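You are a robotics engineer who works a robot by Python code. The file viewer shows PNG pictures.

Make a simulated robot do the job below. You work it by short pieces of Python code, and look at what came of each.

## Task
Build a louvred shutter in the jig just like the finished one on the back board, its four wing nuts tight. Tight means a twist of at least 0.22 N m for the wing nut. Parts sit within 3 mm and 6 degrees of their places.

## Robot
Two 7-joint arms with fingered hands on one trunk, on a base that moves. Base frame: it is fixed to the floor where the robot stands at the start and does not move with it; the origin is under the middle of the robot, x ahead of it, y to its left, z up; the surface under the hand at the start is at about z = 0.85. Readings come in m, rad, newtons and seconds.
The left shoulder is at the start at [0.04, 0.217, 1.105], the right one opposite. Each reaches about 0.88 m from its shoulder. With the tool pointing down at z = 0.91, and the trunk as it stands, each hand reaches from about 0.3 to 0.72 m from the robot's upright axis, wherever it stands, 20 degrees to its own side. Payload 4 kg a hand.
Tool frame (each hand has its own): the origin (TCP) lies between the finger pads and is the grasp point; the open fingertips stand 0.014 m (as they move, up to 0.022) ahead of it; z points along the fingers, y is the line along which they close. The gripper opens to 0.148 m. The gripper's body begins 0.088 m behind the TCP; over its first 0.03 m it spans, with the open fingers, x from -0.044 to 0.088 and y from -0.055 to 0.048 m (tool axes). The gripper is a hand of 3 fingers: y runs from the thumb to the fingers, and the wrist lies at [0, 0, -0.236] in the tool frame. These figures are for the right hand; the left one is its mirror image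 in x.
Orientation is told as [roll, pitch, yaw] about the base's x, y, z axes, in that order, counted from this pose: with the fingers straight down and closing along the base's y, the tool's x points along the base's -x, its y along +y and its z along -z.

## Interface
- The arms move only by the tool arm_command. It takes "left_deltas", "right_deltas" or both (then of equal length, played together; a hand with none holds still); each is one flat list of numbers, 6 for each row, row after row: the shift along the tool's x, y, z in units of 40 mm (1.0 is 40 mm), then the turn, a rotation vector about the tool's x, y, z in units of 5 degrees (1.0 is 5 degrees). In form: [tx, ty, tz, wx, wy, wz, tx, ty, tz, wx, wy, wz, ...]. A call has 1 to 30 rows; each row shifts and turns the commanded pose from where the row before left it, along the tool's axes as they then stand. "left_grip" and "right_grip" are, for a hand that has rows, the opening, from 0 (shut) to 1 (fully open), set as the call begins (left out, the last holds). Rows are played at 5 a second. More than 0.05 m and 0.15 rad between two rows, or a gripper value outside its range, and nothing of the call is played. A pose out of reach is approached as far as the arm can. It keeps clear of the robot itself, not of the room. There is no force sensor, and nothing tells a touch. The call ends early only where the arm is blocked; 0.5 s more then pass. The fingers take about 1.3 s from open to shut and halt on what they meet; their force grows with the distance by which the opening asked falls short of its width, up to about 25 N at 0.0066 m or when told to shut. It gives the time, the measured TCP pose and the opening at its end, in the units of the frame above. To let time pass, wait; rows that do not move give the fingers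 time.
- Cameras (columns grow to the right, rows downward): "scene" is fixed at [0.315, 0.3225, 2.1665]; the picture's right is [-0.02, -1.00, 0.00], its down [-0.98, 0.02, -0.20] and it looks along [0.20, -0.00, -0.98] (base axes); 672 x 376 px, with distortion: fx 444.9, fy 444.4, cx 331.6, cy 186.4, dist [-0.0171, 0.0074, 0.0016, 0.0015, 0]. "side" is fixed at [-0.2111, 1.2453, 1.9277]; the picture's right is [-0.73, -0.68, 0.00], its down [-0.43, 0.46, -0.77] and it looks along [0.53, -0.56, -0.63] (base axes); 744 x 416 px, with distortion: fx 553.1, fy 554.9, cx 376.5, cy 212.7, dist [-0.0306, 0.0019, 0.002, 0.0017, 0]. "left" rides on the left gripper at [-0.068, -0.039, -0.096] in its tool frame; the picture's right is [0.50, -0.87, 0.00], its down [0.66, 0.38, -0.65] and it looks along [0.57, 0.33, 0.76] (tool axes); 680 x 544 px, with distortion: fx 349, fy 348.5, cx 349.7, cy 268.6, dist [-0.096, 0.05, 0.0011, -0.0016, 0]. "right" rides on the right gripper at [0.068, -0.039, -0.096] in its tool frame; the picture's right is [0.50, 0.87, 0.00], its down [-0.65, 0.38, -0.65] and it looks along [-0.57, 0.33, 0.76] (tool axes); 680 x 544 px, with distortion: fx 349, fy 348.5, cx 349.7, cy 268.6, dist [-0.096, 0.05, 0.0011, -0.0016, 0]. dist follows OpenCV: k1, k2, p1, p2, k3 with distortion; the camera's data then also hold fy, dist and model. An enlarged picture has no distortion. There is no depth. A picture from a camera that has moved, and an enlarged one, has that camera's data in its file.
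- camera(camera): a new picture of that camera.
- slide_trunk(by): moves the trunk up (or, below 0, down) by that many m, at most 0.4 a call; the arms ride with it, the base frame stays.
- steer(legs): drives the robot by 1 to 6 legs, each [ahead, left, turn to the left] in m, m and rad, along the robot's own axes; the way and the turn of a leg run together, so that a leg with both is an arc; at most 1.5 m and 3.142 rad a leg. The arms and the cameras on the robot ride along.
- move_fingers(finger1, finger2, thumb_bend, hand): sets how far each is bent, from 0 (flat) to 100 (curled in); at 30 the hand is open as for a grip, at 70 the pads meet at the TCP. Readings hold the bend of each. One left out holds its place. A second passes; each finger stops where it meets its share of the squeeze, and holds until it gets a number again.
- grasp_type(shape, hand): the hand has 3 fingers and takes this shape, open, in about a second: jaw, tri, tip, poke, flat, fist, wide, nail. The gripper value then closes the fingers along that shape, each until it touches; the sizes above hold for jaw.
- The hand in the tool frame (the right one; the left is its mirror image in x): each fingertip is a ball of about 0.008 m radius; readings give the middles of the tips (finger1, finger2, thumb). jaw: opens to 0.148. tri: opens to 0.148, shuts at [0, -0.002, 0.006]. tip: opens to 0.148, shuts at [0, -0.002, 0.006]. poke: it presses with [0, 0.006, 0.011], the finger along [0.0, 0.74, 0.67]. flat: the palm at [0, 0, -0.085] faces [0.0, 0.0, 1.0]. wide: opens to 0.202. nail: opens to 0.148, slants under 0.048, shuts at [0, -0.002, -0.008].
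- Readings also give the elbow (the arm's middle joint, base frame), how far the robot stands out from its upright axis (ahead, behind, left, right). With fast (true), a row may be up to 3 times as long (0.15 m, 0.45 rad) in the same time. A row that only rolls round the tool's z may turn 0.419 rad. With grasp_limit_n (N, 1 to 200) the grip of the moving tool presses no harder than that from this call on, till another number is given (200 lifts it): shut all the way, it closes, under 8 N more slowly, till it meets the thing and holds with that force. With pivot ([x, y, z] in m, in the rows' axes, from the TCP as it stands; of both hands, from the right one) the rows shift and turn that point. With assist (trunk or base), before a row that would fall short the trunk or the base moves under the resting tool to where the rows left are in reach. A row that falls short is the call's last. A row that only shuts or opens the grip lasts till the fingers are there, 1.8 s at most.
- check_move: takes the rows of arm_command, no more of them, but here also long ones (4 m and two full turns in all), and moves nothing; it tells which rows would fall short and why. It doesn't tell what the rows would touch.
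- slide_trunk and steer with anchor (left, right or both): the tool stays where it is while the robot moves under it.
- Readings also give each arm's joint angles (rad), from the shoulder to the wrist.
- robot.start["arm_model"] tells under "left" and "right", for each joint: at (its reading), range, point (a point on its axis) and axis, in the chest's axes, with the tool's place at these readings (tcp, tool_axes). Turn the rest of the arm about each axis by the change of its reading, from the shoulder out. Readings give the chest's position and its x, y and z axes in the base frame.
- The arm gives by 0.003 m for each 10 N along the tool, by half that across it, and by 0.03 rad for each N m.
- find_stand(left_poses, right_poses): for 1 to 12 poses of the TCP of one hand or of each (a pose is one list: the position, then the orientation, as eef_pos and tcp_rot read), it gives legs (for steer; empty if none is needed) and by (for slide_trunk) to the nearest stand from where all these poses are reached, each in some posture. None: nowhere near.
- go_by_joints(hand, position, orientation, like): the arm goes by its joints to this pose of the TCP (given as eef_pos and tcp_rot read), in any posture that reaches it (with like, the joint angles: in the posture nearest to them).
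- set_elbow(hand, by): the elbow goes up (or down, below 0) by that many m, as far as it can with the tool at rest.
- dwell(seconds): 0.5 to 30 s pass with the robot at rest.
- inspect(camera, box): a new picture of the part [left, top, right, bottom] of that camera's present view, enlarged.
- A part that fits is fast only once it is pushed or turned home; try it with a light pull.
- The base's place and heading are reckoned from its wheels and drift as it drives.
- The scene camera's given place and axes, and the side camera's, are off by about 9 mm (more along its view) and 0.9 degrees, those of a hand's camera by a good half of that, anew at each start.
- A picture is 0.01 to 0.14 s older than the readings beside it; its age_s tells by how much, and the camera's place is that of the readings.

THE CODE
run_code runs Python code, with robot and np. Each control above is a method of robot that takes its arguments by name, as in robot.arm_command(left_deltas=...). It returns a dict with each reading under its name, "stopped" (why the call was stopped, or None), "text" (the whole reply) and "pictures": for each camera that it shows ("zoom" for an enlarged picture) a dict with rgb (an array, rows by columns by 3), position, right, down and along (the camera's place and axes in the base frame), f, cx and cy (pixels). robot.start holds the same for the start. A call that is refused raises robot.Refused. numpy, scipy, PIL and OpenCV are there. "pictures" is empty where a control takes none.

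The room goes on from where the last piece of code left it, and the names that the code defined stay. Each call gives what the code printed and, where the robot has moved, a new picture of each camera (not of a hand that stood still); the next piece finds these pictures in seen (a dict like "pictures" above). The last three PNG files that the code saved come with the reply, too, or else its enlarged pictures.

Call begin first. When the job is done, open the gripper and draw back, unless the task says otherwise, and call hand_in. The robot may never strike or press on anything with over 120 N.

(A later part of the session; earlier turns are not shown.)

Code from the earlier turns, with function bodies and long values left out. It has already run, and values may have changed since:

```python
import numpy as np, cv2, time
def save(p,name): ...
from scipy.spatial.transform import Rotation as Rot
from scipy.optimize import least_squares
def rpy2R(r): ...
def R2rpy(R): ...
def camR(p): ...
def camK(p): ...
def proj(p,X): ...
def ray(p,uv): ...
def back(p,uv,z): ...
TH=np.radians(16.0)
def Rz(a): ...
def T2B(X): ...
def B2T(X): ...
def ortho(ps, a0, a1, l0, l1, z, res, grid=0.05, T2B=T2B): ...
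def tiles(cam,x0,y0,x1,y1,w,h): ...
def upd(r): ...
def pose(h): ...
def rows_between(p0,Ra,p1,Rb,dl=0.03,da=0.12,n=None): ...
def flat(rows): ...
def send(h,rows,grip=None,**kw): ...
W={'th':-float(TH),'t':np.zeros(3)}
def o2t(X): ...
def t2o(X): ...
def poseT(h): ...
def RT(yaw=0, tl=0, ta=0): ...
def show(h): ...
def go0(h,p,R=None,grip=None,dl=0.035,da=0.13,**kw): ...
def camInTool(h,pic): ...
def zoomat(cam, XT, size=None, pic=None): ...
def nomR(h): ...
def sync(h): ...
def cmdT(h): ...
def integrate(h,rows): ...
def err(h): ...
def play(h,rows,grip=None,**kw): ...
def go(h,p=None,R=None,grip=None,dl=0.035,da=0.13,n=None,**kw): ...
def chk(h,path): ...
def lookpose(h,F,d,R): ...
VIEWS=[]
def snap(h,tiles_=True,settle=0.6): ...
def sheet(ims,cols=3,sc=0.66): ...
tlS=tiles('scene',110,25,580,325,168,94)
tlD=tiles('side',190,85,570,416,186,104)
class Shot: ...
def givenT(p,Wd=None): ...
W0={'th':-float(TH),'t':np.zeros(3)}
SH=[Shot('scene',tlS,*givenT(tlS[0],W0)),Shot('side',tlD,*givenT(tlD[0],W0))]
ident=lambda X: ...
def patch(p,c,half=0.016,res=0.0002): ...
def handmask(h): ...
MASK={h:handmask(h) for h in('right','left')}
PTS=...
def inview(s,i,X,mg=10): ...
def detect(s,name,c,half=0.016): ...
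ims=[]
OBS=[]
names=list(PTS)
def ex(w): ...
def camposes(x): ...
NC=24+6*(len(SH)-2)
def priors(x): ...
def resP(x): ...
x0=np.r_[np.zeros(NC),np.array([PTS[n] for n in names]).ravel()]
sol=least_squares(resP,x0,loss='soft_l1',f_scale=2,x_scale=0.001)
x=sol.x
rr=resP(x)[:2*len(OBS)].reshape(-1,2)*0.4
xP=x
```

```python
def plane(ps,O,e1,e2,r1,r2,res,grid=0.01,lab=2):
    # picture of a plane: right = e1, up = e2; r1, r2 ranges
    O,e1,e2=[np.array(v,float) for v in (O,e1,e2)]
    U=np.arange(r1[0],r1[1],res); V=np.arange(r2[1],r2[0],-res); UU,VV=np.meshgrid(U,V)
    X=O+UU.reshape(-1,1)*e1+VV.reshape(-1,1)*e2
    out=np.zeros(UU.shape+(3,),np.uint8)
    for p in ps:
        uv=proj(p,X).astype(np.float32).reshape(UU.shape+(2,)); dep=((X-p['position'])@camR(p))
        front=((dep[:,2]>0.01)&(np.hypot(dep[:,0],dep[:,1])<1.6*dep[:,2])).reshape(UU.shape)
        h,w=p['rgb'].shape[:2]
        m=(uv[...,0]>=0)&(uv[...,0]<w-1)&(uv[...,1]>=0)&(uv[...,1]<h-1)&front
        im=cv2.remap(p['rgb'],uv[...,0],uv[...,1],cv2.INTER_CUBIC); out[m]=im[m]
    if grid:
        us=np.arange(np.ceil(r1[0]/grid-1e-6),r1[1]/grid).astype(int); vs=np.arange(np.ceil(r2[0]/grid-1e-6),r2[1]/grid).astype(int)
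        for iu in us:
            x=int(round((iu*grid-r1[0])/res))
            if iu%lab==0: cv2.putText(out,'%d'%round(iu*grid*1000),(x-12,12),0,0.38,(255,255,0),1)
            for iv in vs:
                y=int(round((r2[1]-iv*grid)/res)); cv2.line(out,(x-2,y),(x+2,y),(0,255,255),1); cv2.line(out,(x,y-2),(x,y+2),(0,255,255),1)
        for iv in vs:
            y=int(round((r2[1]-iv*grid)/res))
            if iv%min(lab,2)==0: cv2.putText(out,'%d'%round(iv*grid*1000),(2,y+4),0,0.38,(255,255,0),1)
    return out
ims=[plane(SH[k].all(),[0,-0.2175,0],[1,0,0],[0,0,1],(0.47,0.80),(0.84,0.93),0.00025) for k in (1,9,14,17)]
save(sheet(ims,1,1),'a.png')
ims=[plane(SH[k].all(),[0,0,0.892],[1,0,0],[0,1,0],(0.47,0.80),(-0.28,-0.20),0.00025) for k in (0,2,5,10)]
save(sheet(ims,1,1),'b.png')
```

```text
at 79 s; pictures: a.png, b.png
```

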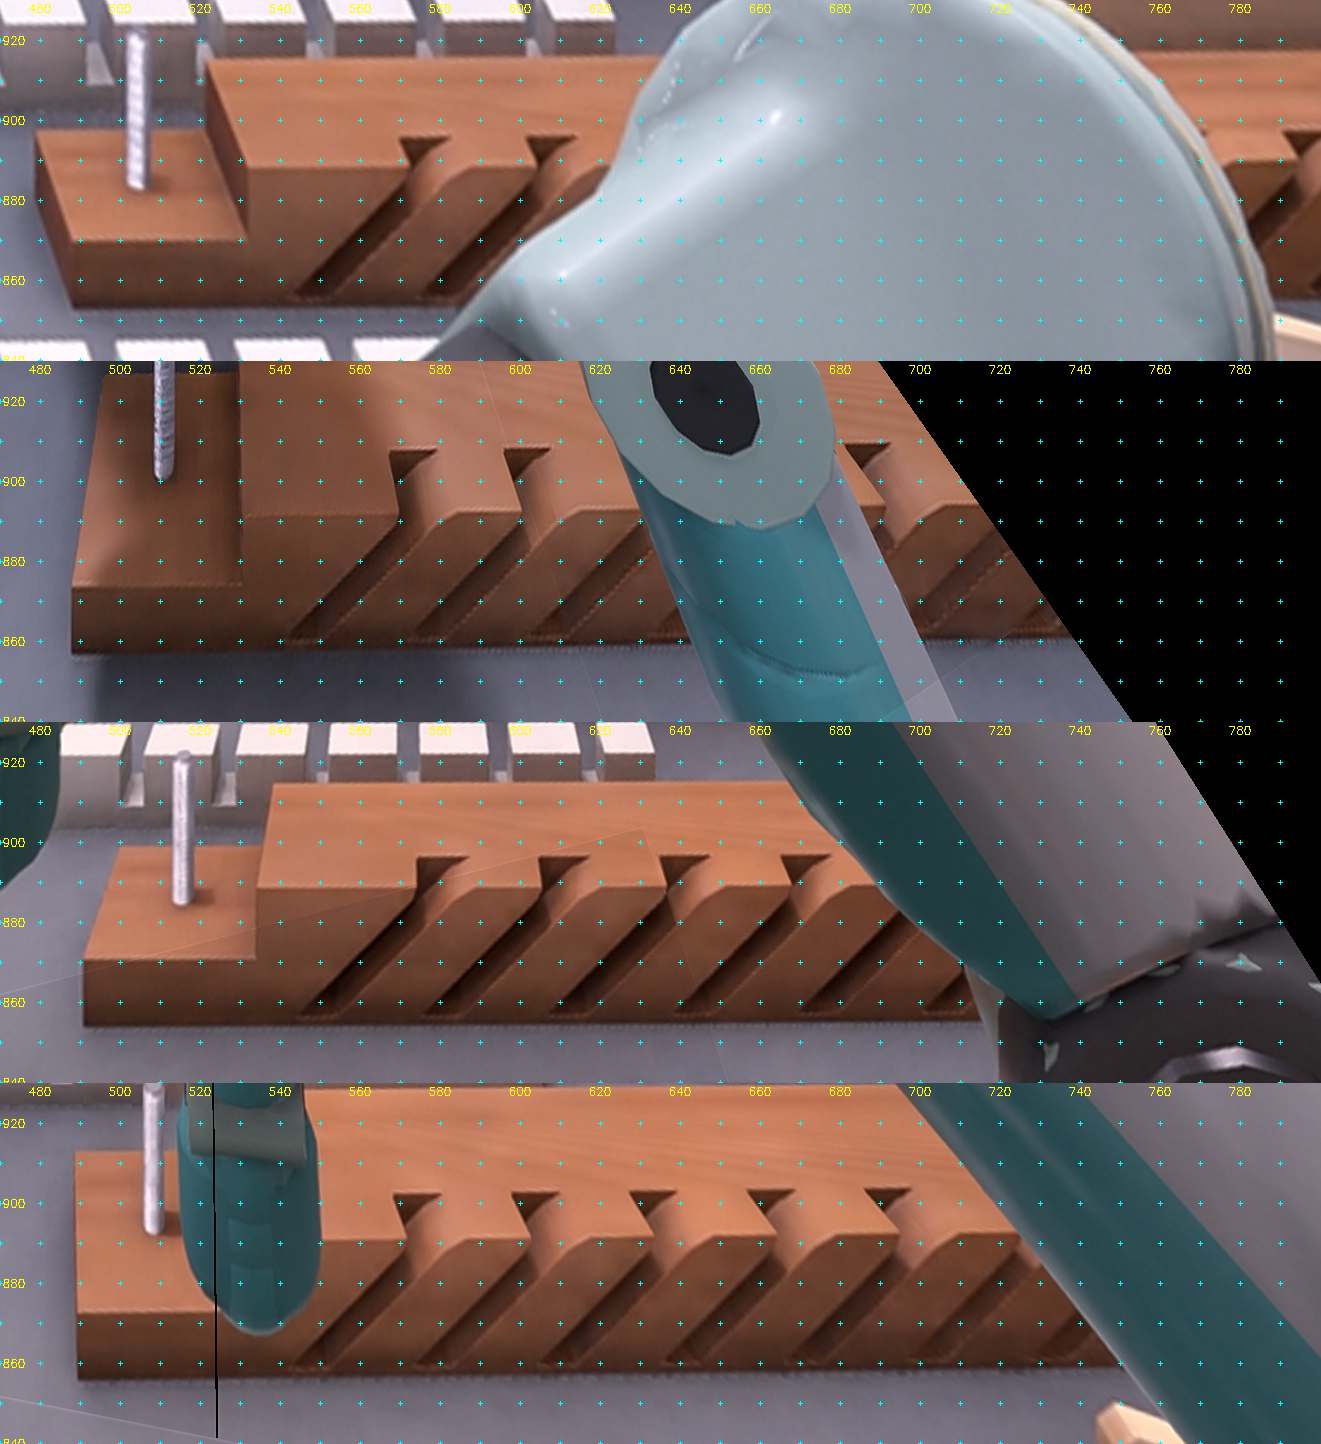

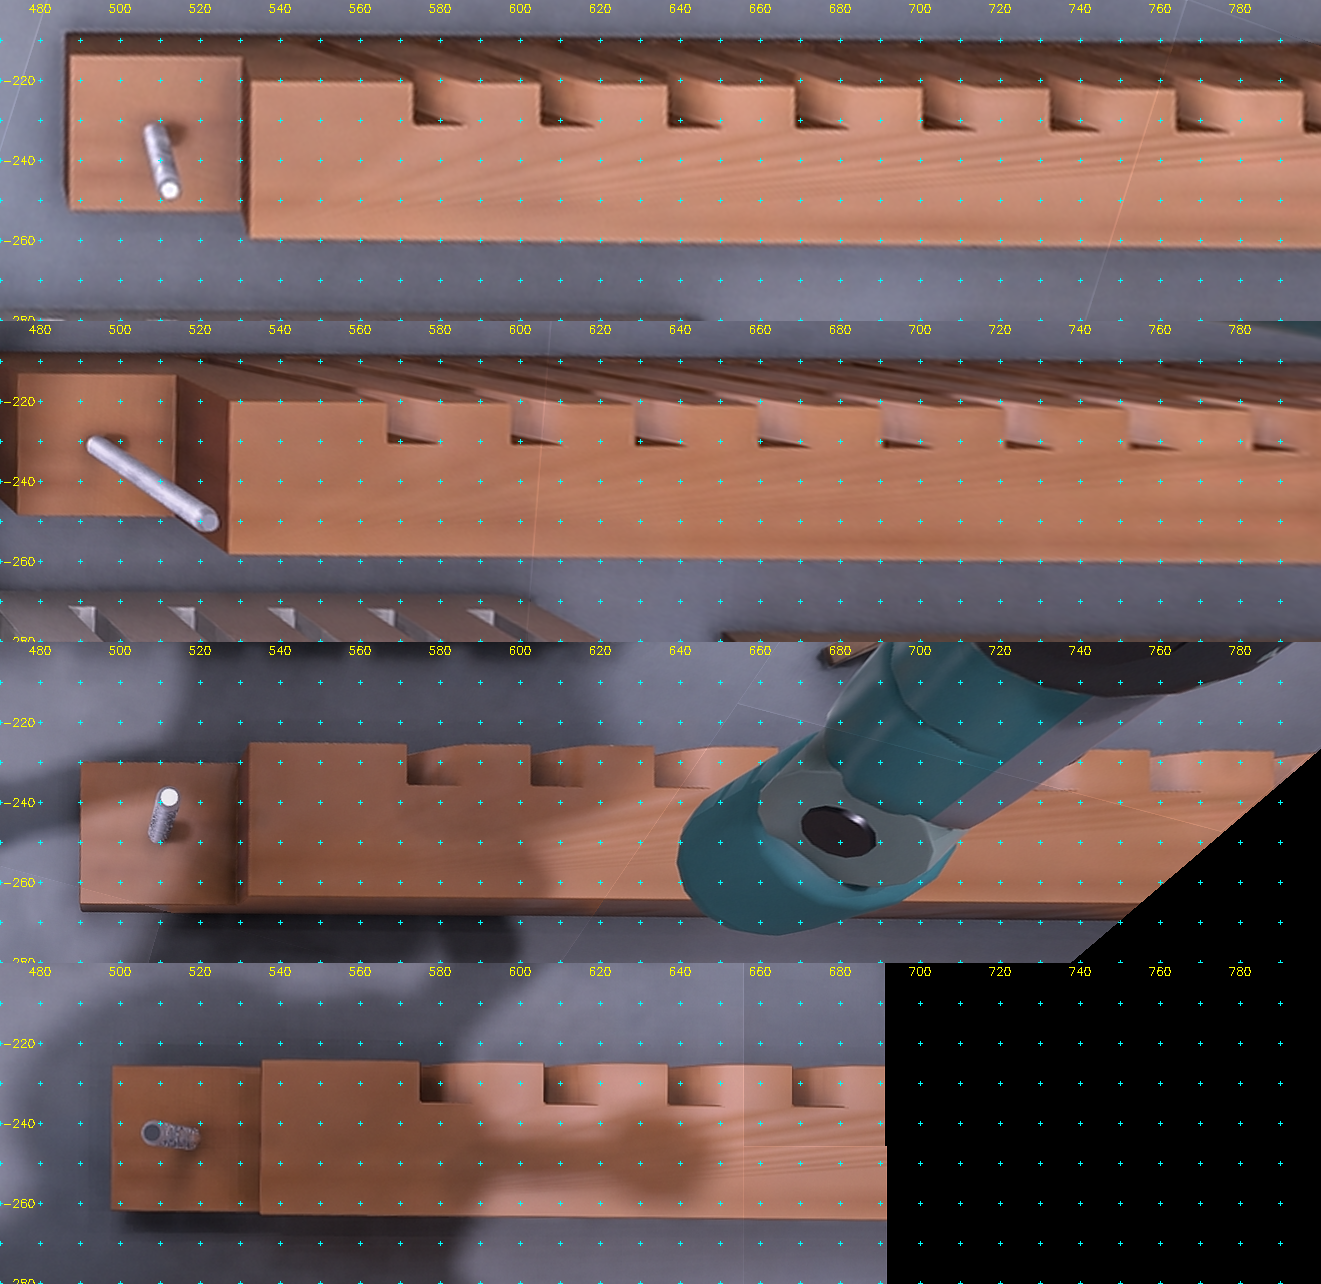

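```python
src=r'''
from scipy.ndimage import map_coordinates, gaussian_filter1d
_E=[]
for ax in range(3):
    o=[i for i in range(3) if i!=ax]
    for s1 in(-1,1):
        for s2 in(-1,1):
            a=np.zeros(3); a[o[0]]=s1; a[o[1]]=s2; b=a.copy(); a[ax]=-1; b[ax]=1
            n1=np.zeros(3); n1[o[0]]=s1; n2=np.zeros(3); n2[o[1]]=s2
            _E.append((a,b,n1,n2))
EA,EB,EN1,EN2=[np.array([e[i] for e in _E]) for i in range(4)]
class Geo:
    """edges: A,B ends; N1,N2 face normals (zero: cylinder / circle); rad; kind 0 box edge, 1 cylinder side, 2 line on one face"""
    def __init__(g): g.A=[];g.B=[];g.N1=[];g.N2=[];g.rad=[];g.kind=[];g.tag=[];g.boxes=[];g.R=np.eye(3);g.t=np.zeros(3);g.name=''
    def frame(g,t,R,name=''): g.t=np.array(t,float); g.R=R; g.name=name
    def _add(g,A,B,N1,N2,rad,kind):
        g.A.append(A@g.R.T+g.t); g.B.append(B@g.R.T+g.t); g.N1.append(N1@g.R.T); g.N2.append(N2@g.R.T)
        g.rad.append(np.broadcast_to(rad,len(A))); g.kind.append(np.full(len(A),kind)); g.tag+=[g.name]*len(A)
    def box(g,lo,hi,r=0.0,sel=None,occ=True):
        lo=np.array(lo,float); hi=np.array(hi,float); c=(lo+hi)/2; h=np.abs(hi-lo)/2
        if occ: g.boxes.append((g.R@c+g.t,g.R,h))
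        if sel is not None and len(sel)==0: return
        i=slice(None) if sel is None else sel
        g._add(c+EA[i]*(h-r),c+EB[i]*(h-r),EN1[i],EN2[i],r,0)
    def cyl(g,a,b,r):
        z=np.zeros((2,3)); g._add(np.array([a,a],float),np.array([b,b],float),z,z,np.array([r,-r]),1)
    def line(g,a,b,n):
        n=np.array([n],float); g._add(np.array([a],float),np.array([b],float),n,n,0.,2)
    def circle(g,c,r,n=12,up=1):
        t=np.arange(n)*2*np.pi/n; u=np.c_[np.cos(t),np.sin(t),0*t]; v=np.c_[-np.sin(t),np.cos(t),0*t]; m=np.array(c)+r*u
        N=np.tile([0,0,up*1.],(n,1)); g._add(m-v*r*0.15,m+v*r*0.15,N,N,0.,2)
    def done(g):
        for k in('A','B','N1','N2','rad','kind'): setattr(g,k,np.concatenate(getattr(g,k)))
        return g
def occluded(X,C,boxes,eps=0.0006):
    out=np.zeros(len(X),bool); D=C-X
    for c,R,h in boxes:
        o=(X-c)@R; d=D@R; hh=np.maximum(h-eps,1e-5)
        with np.errstate(divide='ignore',invalid='ignore'):
            t1=(-hh-o)/d; t2=(hh-o)/d
        tn=np.minimum(t1,t2).max(1); tf=np.maximum(t1,t2).min(1)
        out|=(tn<tf)&(tf>0)&(tn<1)
    return out
def sample(g,s,step=0.003,maxd=0.5,tags=None,crease=True):
    L=np.linalg.norm(g.B-g.A,axis=1); n=np.maximum(1,((L-0.003)/step).astype(int))
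    e=np.repeat(np.arange(len(L)),n); k=np.concatenate([np.arange(i) for i in n]); m=np.minimum(0.0015/L[e],0.5)
    t=m+(1-2*m)*(k+0.5)/n[e]
    X=g.A[e]+t[:,None]*(g.B-g.A)[e]; V=s.pos-X; d=np.linalg.norm(V,axis=1); V=V/d[:,None]
    c1=(g.N1[e]*V).sum(1); c2=(g.N2[e]*V).sum(1); kd=g.kind[e]
    sil=(kd==0)&(np.minimum(c1,c2)<0)&(np.maximum(c1,c2)>0.2); cr=(kd==0)&(np.minimum(c1,c2)>0.2)&(g.rad[e]<0.0007)&crease
    ok=(sil|cr|(kd==1)|((kd==2)&(c1>0.3)))
    if s.name in('left','right'): ok&=d<maxd
    if tags is not None: ok&=np.isin(np.array(g.tag)[e],tags)
    T=(g.B-g.A)[e]/L[e,None]; N=np.cross(T,V); sn=np.linalg.norm(N,axis=1); ok&=sn>0.35; N/=np.maximum(sn,1e-6)[:,None]
    sg=np.where(kd==0,np.sign((N*(g.N1[e]+g.N2[e])).sum(1)),1.); sg[cr]=0
    e,t,sg,X,N,T=e[ok],t[ok],sg[ok],X[ok],N[ok],T[ok]
    X=X+N*(sg*g.rad[e])[:,None]
    # an edge that another box goes on from is no edge
    ok=~occluded(X,s.pos,g.boxes)&~(occluded(X+N*sg[:,None]*0.0005,s.pos,g.boxes,-0.0001)&(g.kind[e]==0)&(sg!=0)&inside(X+N*sg[:,None]*0.0005,g.boxes))
    return e[ok],t[ok],sg[ok],X[ok],N[ok],T[ok]
def inside(X,boxes,eps=0.0003):
    out=np.zeros(len(X),bool)
    for c,R,h in boxes: out|=(np.abs((X-c)@R)<h+eps).all(1)&(np.abs((X-c)@R)<h-0.0001).sum(1).astype(bool)&(np.abs((X-c)@R)<h+0.0001).all(1)
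    return out
def measure(g,s,win=0.002,minpx=2.5,step=0.003,maxd=0.5,tags=None,thr=4.,crease=True):
    e,t,sg,X,N,T=sample(g,s,step,maxd,tags,crease); done=np.zeros(len(e),bool); out=[]
    for i in np.argsort([-p['f'] for p in s.pics],kind='stable'):
        if len(e)==0: break
        p=s.pic(i); ok=inview(s,i,X,10)&~done
        if not ok.any(): continue
        done|=ok; x=X[ok]; uv=proj(p,x); tv=proj(p,x+T[ok]*1e-4)-uv; tv/=np.linalg.norm(tv,axis=1,keepdims=True)
        nv=np.c_[-tv[:,1],tv[:,0]]; dep=((x-s.pos)@s.Rc)[:,2]; w=np.clip(win*p['f']/dep,minpx,25)
        K=int(np.ceil(w.max()))+3; o=np.arange(-K,K+0.01,0.25); im=p['rgb'].astype(np.float32)
        prof=0
        for a in(-2,-1,0,1,2):
            P=uv[:,None]+o[None,:,None]*nv[:,None]+a*tv[:,None]
            prof=prof+cv2.remap(im,P[...,0].astype(np.float32),P[...,1].astype(np.float32),cv2.INTER_CUBIC,borderMode=cv2.BORDER_REPLICATE)/5
        G=np.linalg.norm(gaussian_filter1d(prof,2.4,axis=1,order=1),axis=2)*4
        pk=(G>np.roll(G,1,1))&(G>=np.roll(G,-1,1))&(np.abs(o)[None]<=w[:,None])
        sc=np.where(pk,G*np.exp(-0.5*(o[None]/(0.9*w[:,None]))**2),0); j=np.clip(sc.argmax(1),1,len(o)-2); r=np.arange(len(j))
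        g0,g1,g2=G[r,j-1],G[r,j],G[r,j+1]; off=o[j]+0.25*np.clip(0.5*(g0-g2)/np.minimum(g0-2*g1+g2,-1e-6),-1,1)
        good=(sc[r,j]>0)&(g1>thr); m=uv+off[:,None]*nv
        Dm=ray(p,m)@s.Rc
        out.append(dict(e=e[ok][good],t=t[ok][good],sg=sg[ok][good],D=Dm[good],w=(np.minimum(1,g1/20)*p['f'])[good],uv=m[good],i=np.full(good.sum(),i)))
    if not out: return None
    return {k:np.concatenate([o[k] for o in out]) for k in out[0]}
def edge_res(g,pos,Rc,M):
    e=M['e']; T=g.B[e]-g.A[e]; X=g.A[e]+M['t'][:,None]*T; V=pos-X; N=np.cross(T,V); N/=np.linalg.norm(N,axis=1,keepdims=True)
    d=np.linalg.norm(V,axis=1)
    return (((M['D']@Rc.T)*N).sum(1)-M['sg']*g.rad[e]/d)*M['w']    # about pixels
def overlay(g,s,i,M=None,sc=1,tags=None,maxd=1.0):
    p=s.pic(i); im=cv2.resize(p['rgb'],None,fx=sc,fy=sc,interpolation=cv2.INTER_CUBIC)
    e,t,sg,X,N,T=sample(g,s,0.002,maxd,tags); ok=inview(s,i,X,1)
    for u in proj(p,X[ok]): cv2.circle(im,tuple(int(round(v)) for v in (u+0.5)*sc-0.5),0 if sc<2 else 1,(255,0,0),-1)
    if M is not None:
        for u in M['uv'][M['i']==i]: cv2.circle(im,tuple(int(round(v)) for v in (u+0.5)*sc-0.5),0,(0,255,0),-1)
    return im
def gn(fun,x0,it=4,c=0.7,h=1e-6):
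    x=x0.copy()
    for k in range(it):
        r,npri=fun(x); J=np.empty((len(r),len(x)))
        for j in range(len(x)):
            y=x.copy(); y[j]+=h; J[:,j]=(fun(y)[0]-r)/h
        dx=np.zeros(len(x))
        for _ in range(8):
            rr=r+J@dx; w=1/(1+(rr/c)**2); w[len(r)-npri:]=1
            H=J.T@(J*w[:,None]); dx=-np.linalg.solve(H,J.T@(w*r))
        x=x+dx
        if np.abs(dx).max()<2e-6: break
    return x,H
'''
open('edge.py','w').write(src); exec(src)
ims=[plane(SH[k].all(),[0,0,0.872],[1,0,0],[0,1,0],(0.33,0.66),(-0.19,0.01),0.0004) for k in (0,2,10,17)]
save(sheet(ims,2,1),'a.png')
```

```text
at 79 s; pictures: a.png
```

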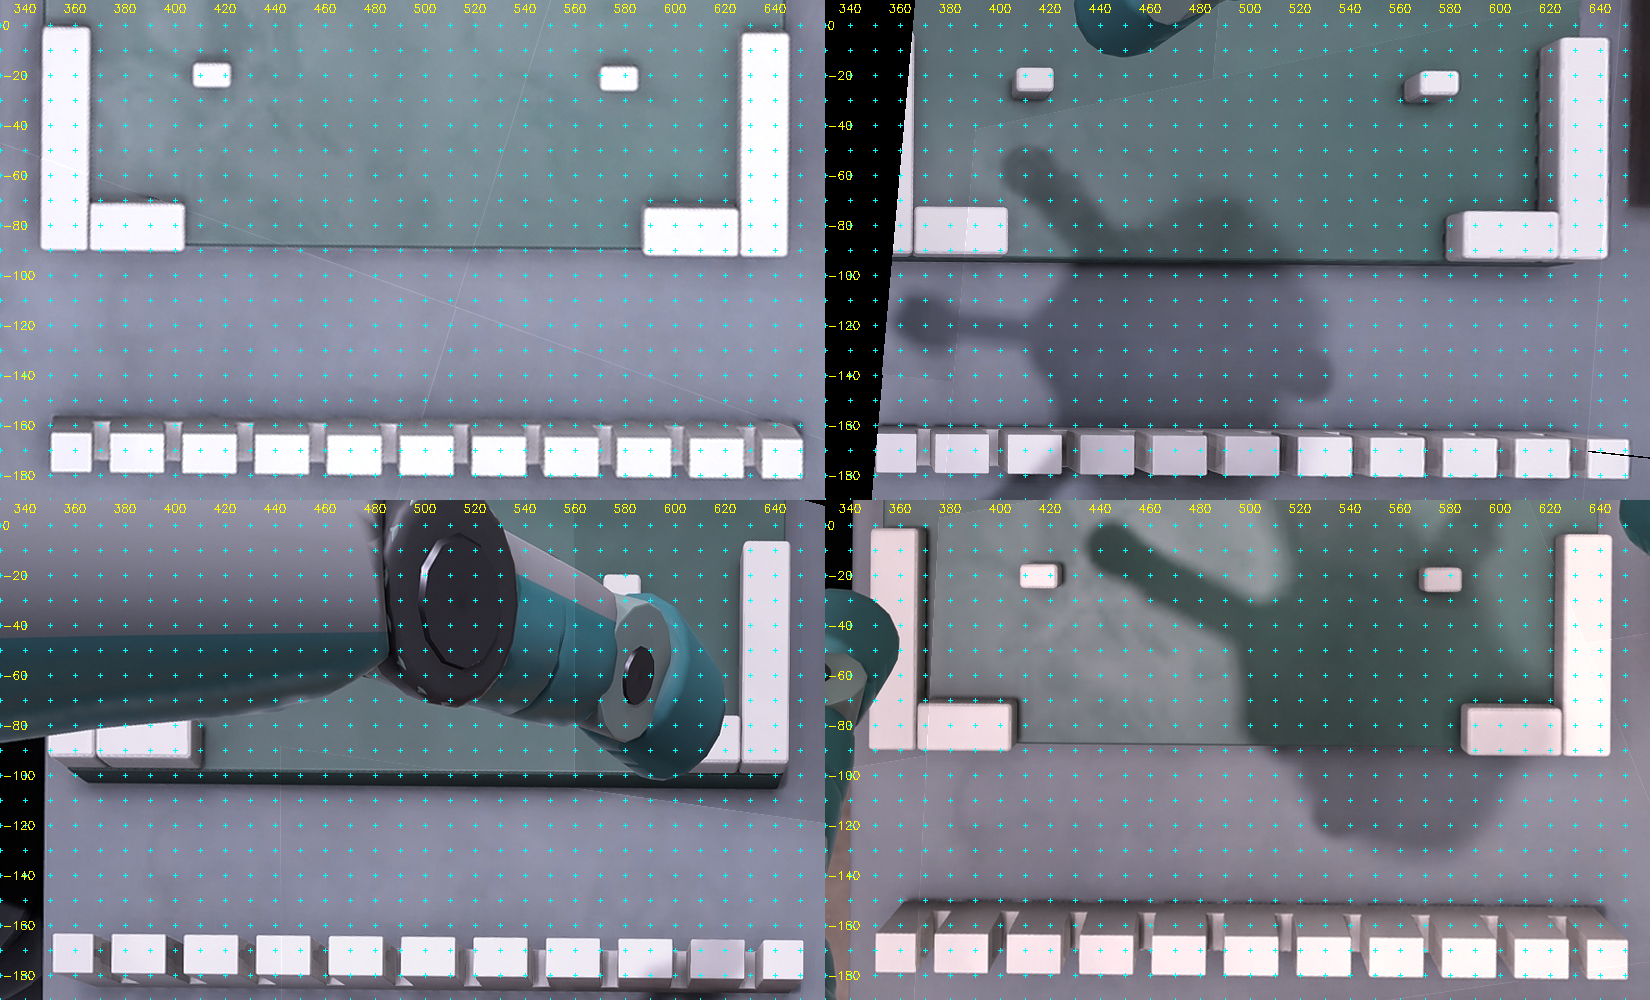

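```python
P=dict(z0=0.851,ja=0.4977,jl=0.1478,jy=-0.009,jA=0.149,jL=0.239,jt=0.012,bh=0.009,bw=0.0185,bl=0.089,bs=0.038,sa=0.0817,sl=0.1688,sha=0.0075,shl=0.005,br=0.0012,
 ca=0.5005,cl1=-0.172,cl2=-0.300,cy=-0.009,cp=0.029,cg=0.0075,cw=0.008,ch=0.021,cL=0.1505,
 SL=0.218,Sw=0.02,Sh=0.034,Slap=0.016,Sx=0.176,Su=0.198,Sr=0.0025,St=0.057,Sp=0.032,Ss=-0.136,Sd=0.011,
 Aa=0.708,Al=-0.2425,Ay=-0.007,Ba=0.736,Bl=-0.3665,By=0.018,
 s1a=0.6998,s1l=0.1511,s1y=-0.0096,s2a=0.7618,s2l=0.1405,s2y=-0.0093,sz=0.021,st=0.006,sw=0.02,hr=0.004,
 r1a=0.686,r1l=0.5445,r1y=-0.019,r2a=0.7884,r2l=0.639,r2y=-0.137,RL=0.13,Rw=0.022,Rx=0.09,Rt=0.0326,Rh=0.039,Ru=0.1101,Rr=0.004)
def g_jig(g,P):
    g.frame([P['ja'],P['jl'],P['z0']],Rz(P['jy']),'jig'); A,L,t=P['jA'],P['jL'],P['jt']
    g.box([-A,-L,0],[A,L,t],0.0)
    for sa in(-1,1):
        for sl in(-1,1):
            def b(a0,a1,l0,l1): g.box([min(sa*a0,sa*a1),min(sl*l0,sl*l1),t],[max(sa*a0,sa*a1),max(sl*l0,sl*l1),t+P['bh']],P['br'])
            b(A-P['bw'],A,L-P['bl'],L); b(A-P['bw']-P['bs'],A-P['bw'],L-P['bw'],L); b(P['sa']-P['sha'],P['sa']+P['sha'],P['sl']-P['shl'],P['sl']+P['shl'])
def g_combs(g,P):
    for l in(P['cl1'],P['cl2']):
        g.frame([P['ca']+(P['cl1']-l)*P['cy'],l,P['z0']],Rz(P['cy']),'comb')
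        for i in range(11):
            a0=(i-5.5)*P['cp']+P['cg']/2 if i>0 else -P['cL']; a1=(i-4.5)*P['cp']-P['cg']/2 if i<10 else P['cL']
            g.box([a0,-P['cw'],0],[a1,P['cw'],P['ch']],0,sel=[1,3,5,7,8,9,10,11])
        g.box([-P['cL'],-P['cw'],0],[P['cL'],P['cw'],0.008],sel=[])
def g_stile(g,P,t,R,side,name):
    # local x along the stile (slot mouths lean to +x), slots on the side 'side' in y, z up from its bottom
    g.frame(t,R,name); L,w=P['SL'],P['Sw']
    g.box([-L,-w,0],[-P['Sx'],w,P['Slap']],0.0003); g.box([P['Sx'],-w,0],[L,w,P['Slap']],0.0003)
    g.box([-P['Sx'],-w,0],[P['Sx'],w,P['Sh']],0.0003,sel=[i for i in range(12) if i!=(3 if side>0 else 1)])
    for s in(-1,1): g.cyl([s*P['Su'],0,P['Slap']+0.003],[s*P['Su'],0,P['St']-0.003],P['Sr'])
    for i in range(10):
        x=P['Ss']+i*P['Sp']; y0,y1=side*w,side*(w-P['Sd'])
        g.line([x,y0,P['Sh']],[x,y1,P['Sh']],[0,0,1]); g.line([x,y1,P['Sh']],[x+0.008,y1,P['Sh']],[0,0,1]); g.line([x-0.012,y0,P['Sh']],[x,y0,P['Sh']],[0,0,1])
def g_strip(g,P,t,R,name):
    # local x along it, z=0 its top
    g.frame(t,R,name); g.box([-P['SL'],-P['sw'],-P['st']],[P['SL'],P['sw'],0],0.0003)
    for s in(-1,1): g.circle([s*P['Su'],0,0],P['hr'])
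def g_rail(g,P,t,R,name):
    g.frame(t,R,name); w=P['Rw']
    g.box([-P['Rx'],-w,0],[P['Rx'],w,P['Rh']],0.0003)
    g.box([P['Rx'],-w,P['Slap']],[P['RL'],w,P['Rt']],0.0003); g.box([-P['RL'],-w,P['Slap']],[-P['Rx'],w,P['Rt']],0.0003)
    for s in(-1,1): g.circle([s*P['Ru'],0,P['Rt']],P['Rr'])
def model0(P):
    g=Geo(); g_jig(g,P); g_combs(g,P); z0=P['z0']; q=np.pi/2
    g_stile(g,P,[P['Aa'],P['Al'],z0],Rz(P['Ay']),1,'A'); g_stile(g,P,[P['Ba'],P['Bl'],z0],Rz(P['By']),-1,'B')
    for n in('s1','s2'): g_strip(g,P,[P[n+'a'],P[n+'l'],z0+P['sz']],Rz(q+P[n+'y']),n)
    for n in('r1','r2'): g_rail(g,P,[P[n+'a'],P[n+'l'],z0],Rz(q+P[n+'y']),n)
    return g.done()
g=model0(P)
def ov_all(g,k,idx,M=None,cols=2): return sheet([overlay(g,SH[k],i,M) for i in idx],cols,1)
save(ov_all(g,0,[0,1,2,4,5,6]),'a.png'); save(ov_all(g,9,[0,1,2,3]),'b.png')
```

```text
code14:35: RuntimeWarning: invalid value encountered in cast
  u=np.round(proj(f,X)).astype(int); u[:,0]=np.clip(u[:,0],0,679); u[:,1]=np.clip(u[:,1],0,543)
at 79 s; pictures: a.png, b.png
```

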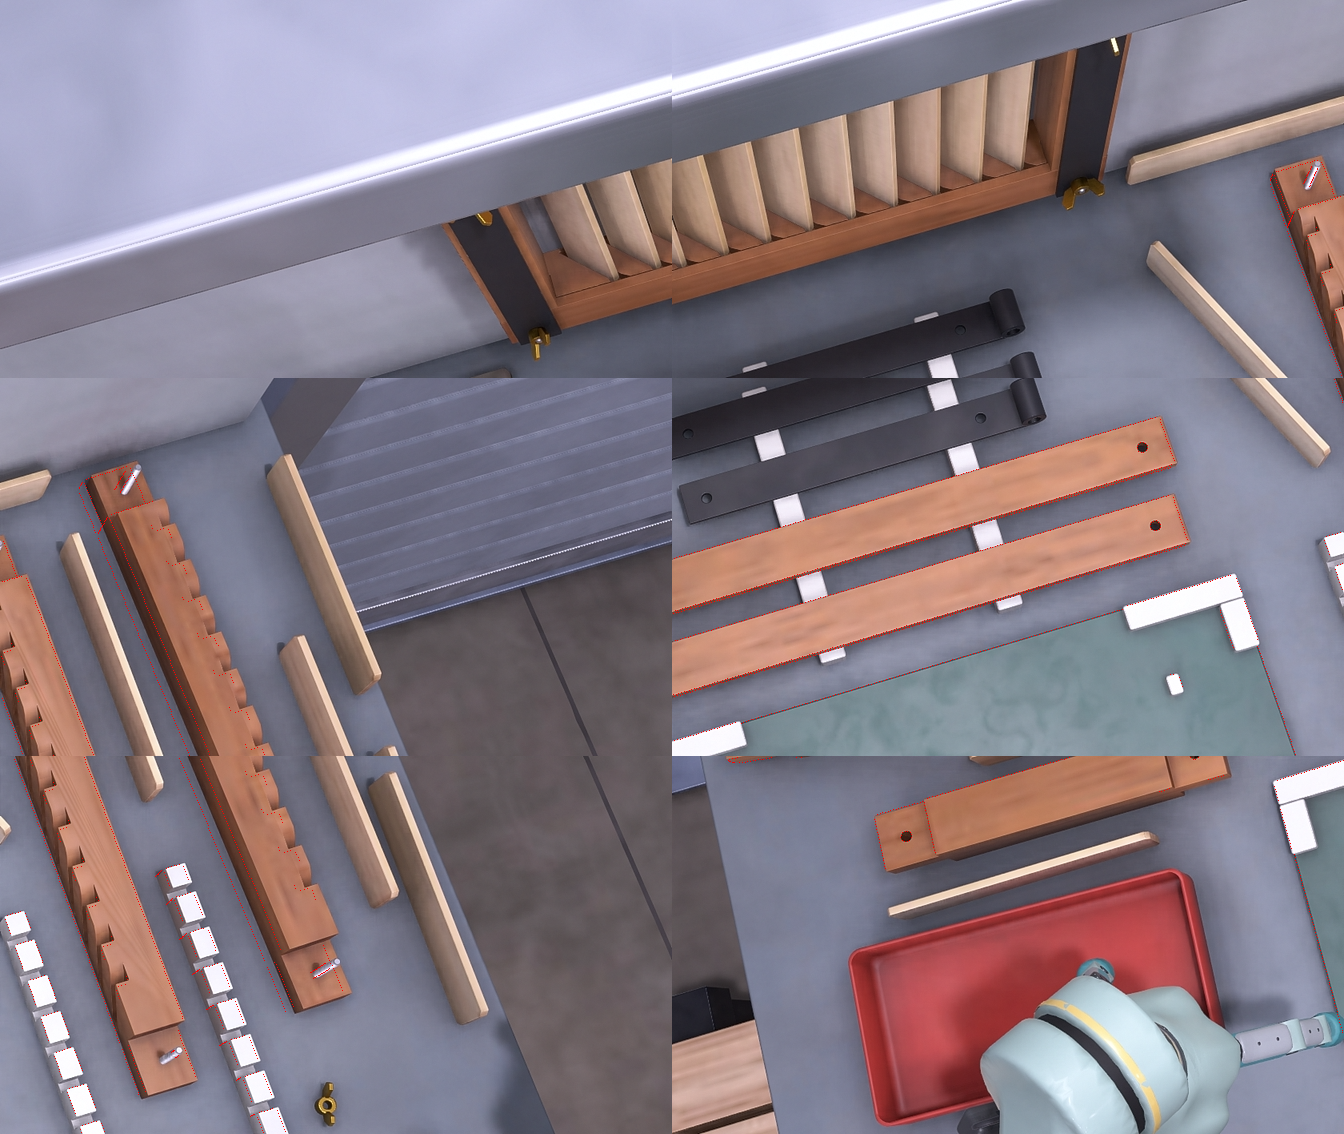

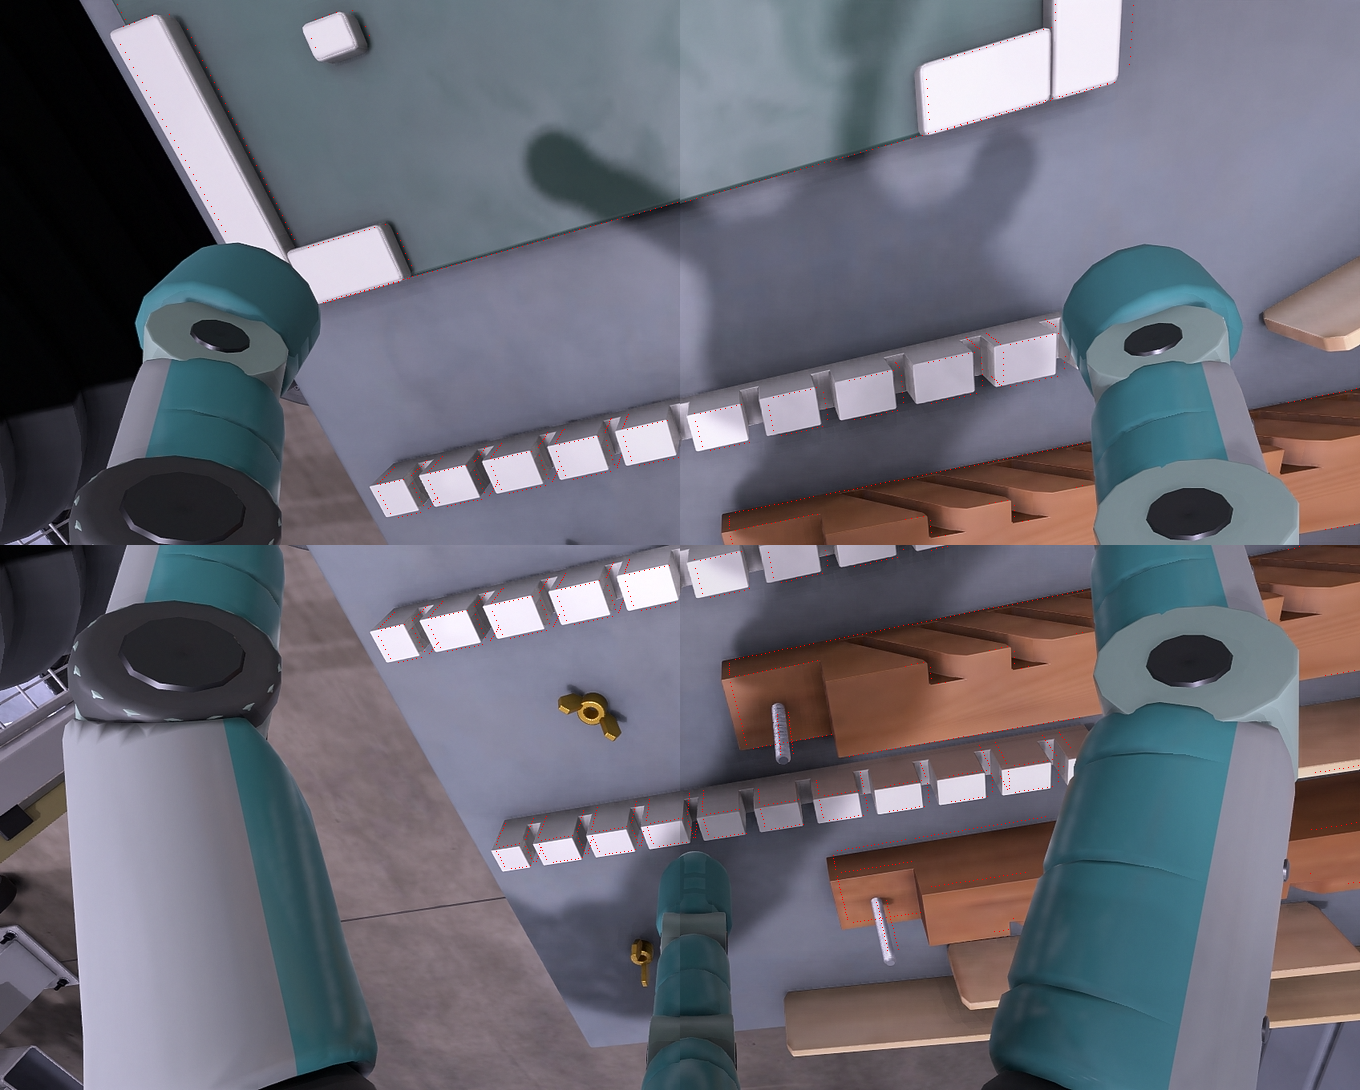

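```python
import warnings; warnings.filterwarnings('ignore')
P['Bl']=-0.3735; P['Ba']=0.735
keys=[k for k in P if k not in('br','Sr')]; P0=np.array([P[k] for k in keys])
sgP=np.array([0.02 if k.endswith('y') else 0.004 for k in keys])
xb=np.r_[xP[:NC],P0]
def BA(xb,win,it=2,c=1.0):
    Pd=dict(P); Pd.update(zip(keys,xb[NC:])); g=model0(Pd)
    for s,(p,Rc) in zip(SH,camposes(xb)): s.pos,s.Rc=p,Rc
    Ms=[measure(g,s,win=win,step=0.004,maxd=0.42) for s in SH]
    for M in Ms: M['w']=M['w']/max(1,np.sqrt(len(M['w'])/400))
    cache={}
    def fun(x):
        key=x[NC:].tobytes()
        if cache.get('k')!=key:
            Pd.update(zip(keys,x[NC:])); cache['k']=key; cache['g']=model0(Pd)
        r=[edge_res(cache['g'],p,Rc,M) for (p,Rc),M in zip(camposes(x),Ms)]
        pr=np.r_[priors(x),(x[NC:]-P0)/sgP]*1.0
        return np.r_[np.concatenate(r),pr],len(pr)
    x,H=gn(fun,xb,it,c); r,n=fun(x); print('win',win,'n',len(r)-n,'med px',np.median(np.abs(r[:-n])).round(3),'prior rms',np.sqrt(np.mean(r[-n:][24:NC]**2)).round(2))
    return x,Ms
t=time.time()
for win,c in[(0.004,2.5),(0.003,1.5),(0.002,1.0),(0.0012,0.6),(0.001,0.5)]:
    xb,Ms=BA(xb,win,2,c)
print(time.time()-t)
P.update(zip(keys,xb[NC:])); print({k:round(v,4) for k,v in P.items()})
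print(np.round(xb[:24].reshape(4,6)*1000,1)); print(np.round(xb[24:NC].reshape(-1,6)*1000,1))
for s,(p,Rc) in zip(SH,camposes(xb)): s.pos,s.Rc=p,Rc
g=model0(P); save(ov_all(g,9,[0,1,2,3]),'b.png'); save(ov_all(g,1,[1,2,3,4]),'a.png'); save(ov_all(g,20,[0,1,2,3]),'c.png')
```

```text
win 0.004 n 16587 med px 0.201 prior rms 0.76
win 0.003 n 16702 med px 0.133 prior rms 0.61
win 0.002 n 16694 med px 0.088 prior rms 0.56
win 0.0012 n 16670 med px 0.08 prior rms 0.55
win 0.001 n 16657 med px 0.077 prior rms 0.55
55.228535175323486
{'z0': np.float64(0.8498), 'ja': np.float64(0.4976), 'jl': np.float64(0.1478), 'jy': np.float64(-0.0092), 'jA': np.float64(0.1493), 'jL': np.float64(0.2392), 'jt': np.float64(0.0118), 'bh': np.float64(0.0102), 'bw': np.float64(0.0185), 'bl': np.float64(0.0888), 'bs': np.float64(0.0385), 'sa': np.float64(0.0816), 'sl': np.float64(0.1689), 'sha': np.float64(0.0074), 'shl': np.float64(0.0046), 'br': 0.0012, 'ca': np.float64(0.5), 'cl1': np.float64(-0.172), 'cl2': np.float64(-0.3019), 'cy': np.float64(-0.0093), 'cp': np.float64(0.029), 'cg': np.float64(0.0075), 'cw': np.float64(0.0078), 'ch': np.float64(0.0234), 'cL': np.float64(0.1501), 'SL': np.float64(0.2197), 'Sw': np.float64(0.0199), 'Sh': np.float64(0.0356), 'Slap': np.float64(0.0176), 'Sx': np.float64(0.1756), 'Su': np.float64(0.1979), 'Sr': 0.0025, 'St': np.float64(0.0594), 'Sp': np.float64(0.032), 'Ss': np.float64(-0.1348), 'Sd': np.float64(0.0108), 'Aa': np.float64(0.7084), 'Al': np.float64(-0.2443), 'Ay': np.float64(-0.0095), 'Ba': np.float64(0.7359), 'Bl': np.float64(-0.3738), 'By': np.float64(0.0147), 's1a': np.float64(0.6995), 's1l': np.float64(0.1509), 's1y': np.float64(-0.0091), 's2a': np.float64(0.7613), 's2l': np.float64(0.1404), 's2y': np.float64(-0.0091), 'sz': np.float64(0.0234),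 'st': np.float64(0.0073), 'sw': np.float64(0.0199), 'hr': np.float64(0.0039), 'r1a': np.float64(0.6857), 'r1l': np.float64(0.544), 'r1y': np.float64(-0.0182), 'r2a': np.float64(0.7882), 'r2l': np.float64(0.6384), 'r2y': np.float64(-0.1369), 'RL': np.float64(0.1297), 'Rw': np.float64(0.0215), 'Rx': np.float64(0.0894), 'Rt': np.float64(0.0351), 'Rh': np.float64(0.0431), 'Ru': np.float64(0.1098), 'Rr': np.float64(0.0039)}
[[ -2.6  -3.2 -11.1  -7.2 -10.8   8.6]
 [  2.5   4.6   5.   -4.5  -7.8   2.1]
 [  2.5  -0.4  -7.9   7.6  -8.2  -1.9]
 [  0.5   2.5  -2.1  -2.9  -4.7  -6.8]]
[[-0.3 -0.5 -0.3 -0.  -0.6 -0.8]
 [-0.  -0.5 -0.1 -0.9 -0.   0. ]
 [ 0.6  0.5  0.3 -1.3  1.   0.6]
 [-0.6 -0.8  0.   0.3  1.   0. ]
 [ 0.   0.6 -0.3  0.1 -0.  -0.7]
 [-0.5  0.2 -0.   1.3  0.9 -1.8]
 [ 0.8  0.4 -0.6 -0.1 -0.6  1.2]
 [ 1.5 -0.5  0.5  0.  -1.8  0.8]
 [-0.6  0.5  0.3  0.9  0.5  0.4]
 [-0.6 -0.3  0.4 -0.5  2.2 -0.5]
 [ 0.1  0.4  1.5  0.4  0.5 -1. ]
 [ 0.2  0.3 -0.2  1.  -0.4  0.6]
 [ 0.  -0.9  0.3  1.4 -1.8  0.2]
 [-0.6  0.2 -0.8 -0.2  0.8  0.6]
 [-0.3  0.4 -0.3  0.8 -0.3  0.4]
 [-0.   0.8 -0.3 -0.2  0.2  0.2]
 [ 0.1 -0.   0.1 -1.9  1.3 -0.3]
 [-0.1 -0.5 -0.1  1.7 -0.9 -0.1]
 [ 0.3 -0.1 -0.3 -1.2  0.6  0.6]]
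at 79 s; pictures: b.png, a.png, c.png
```

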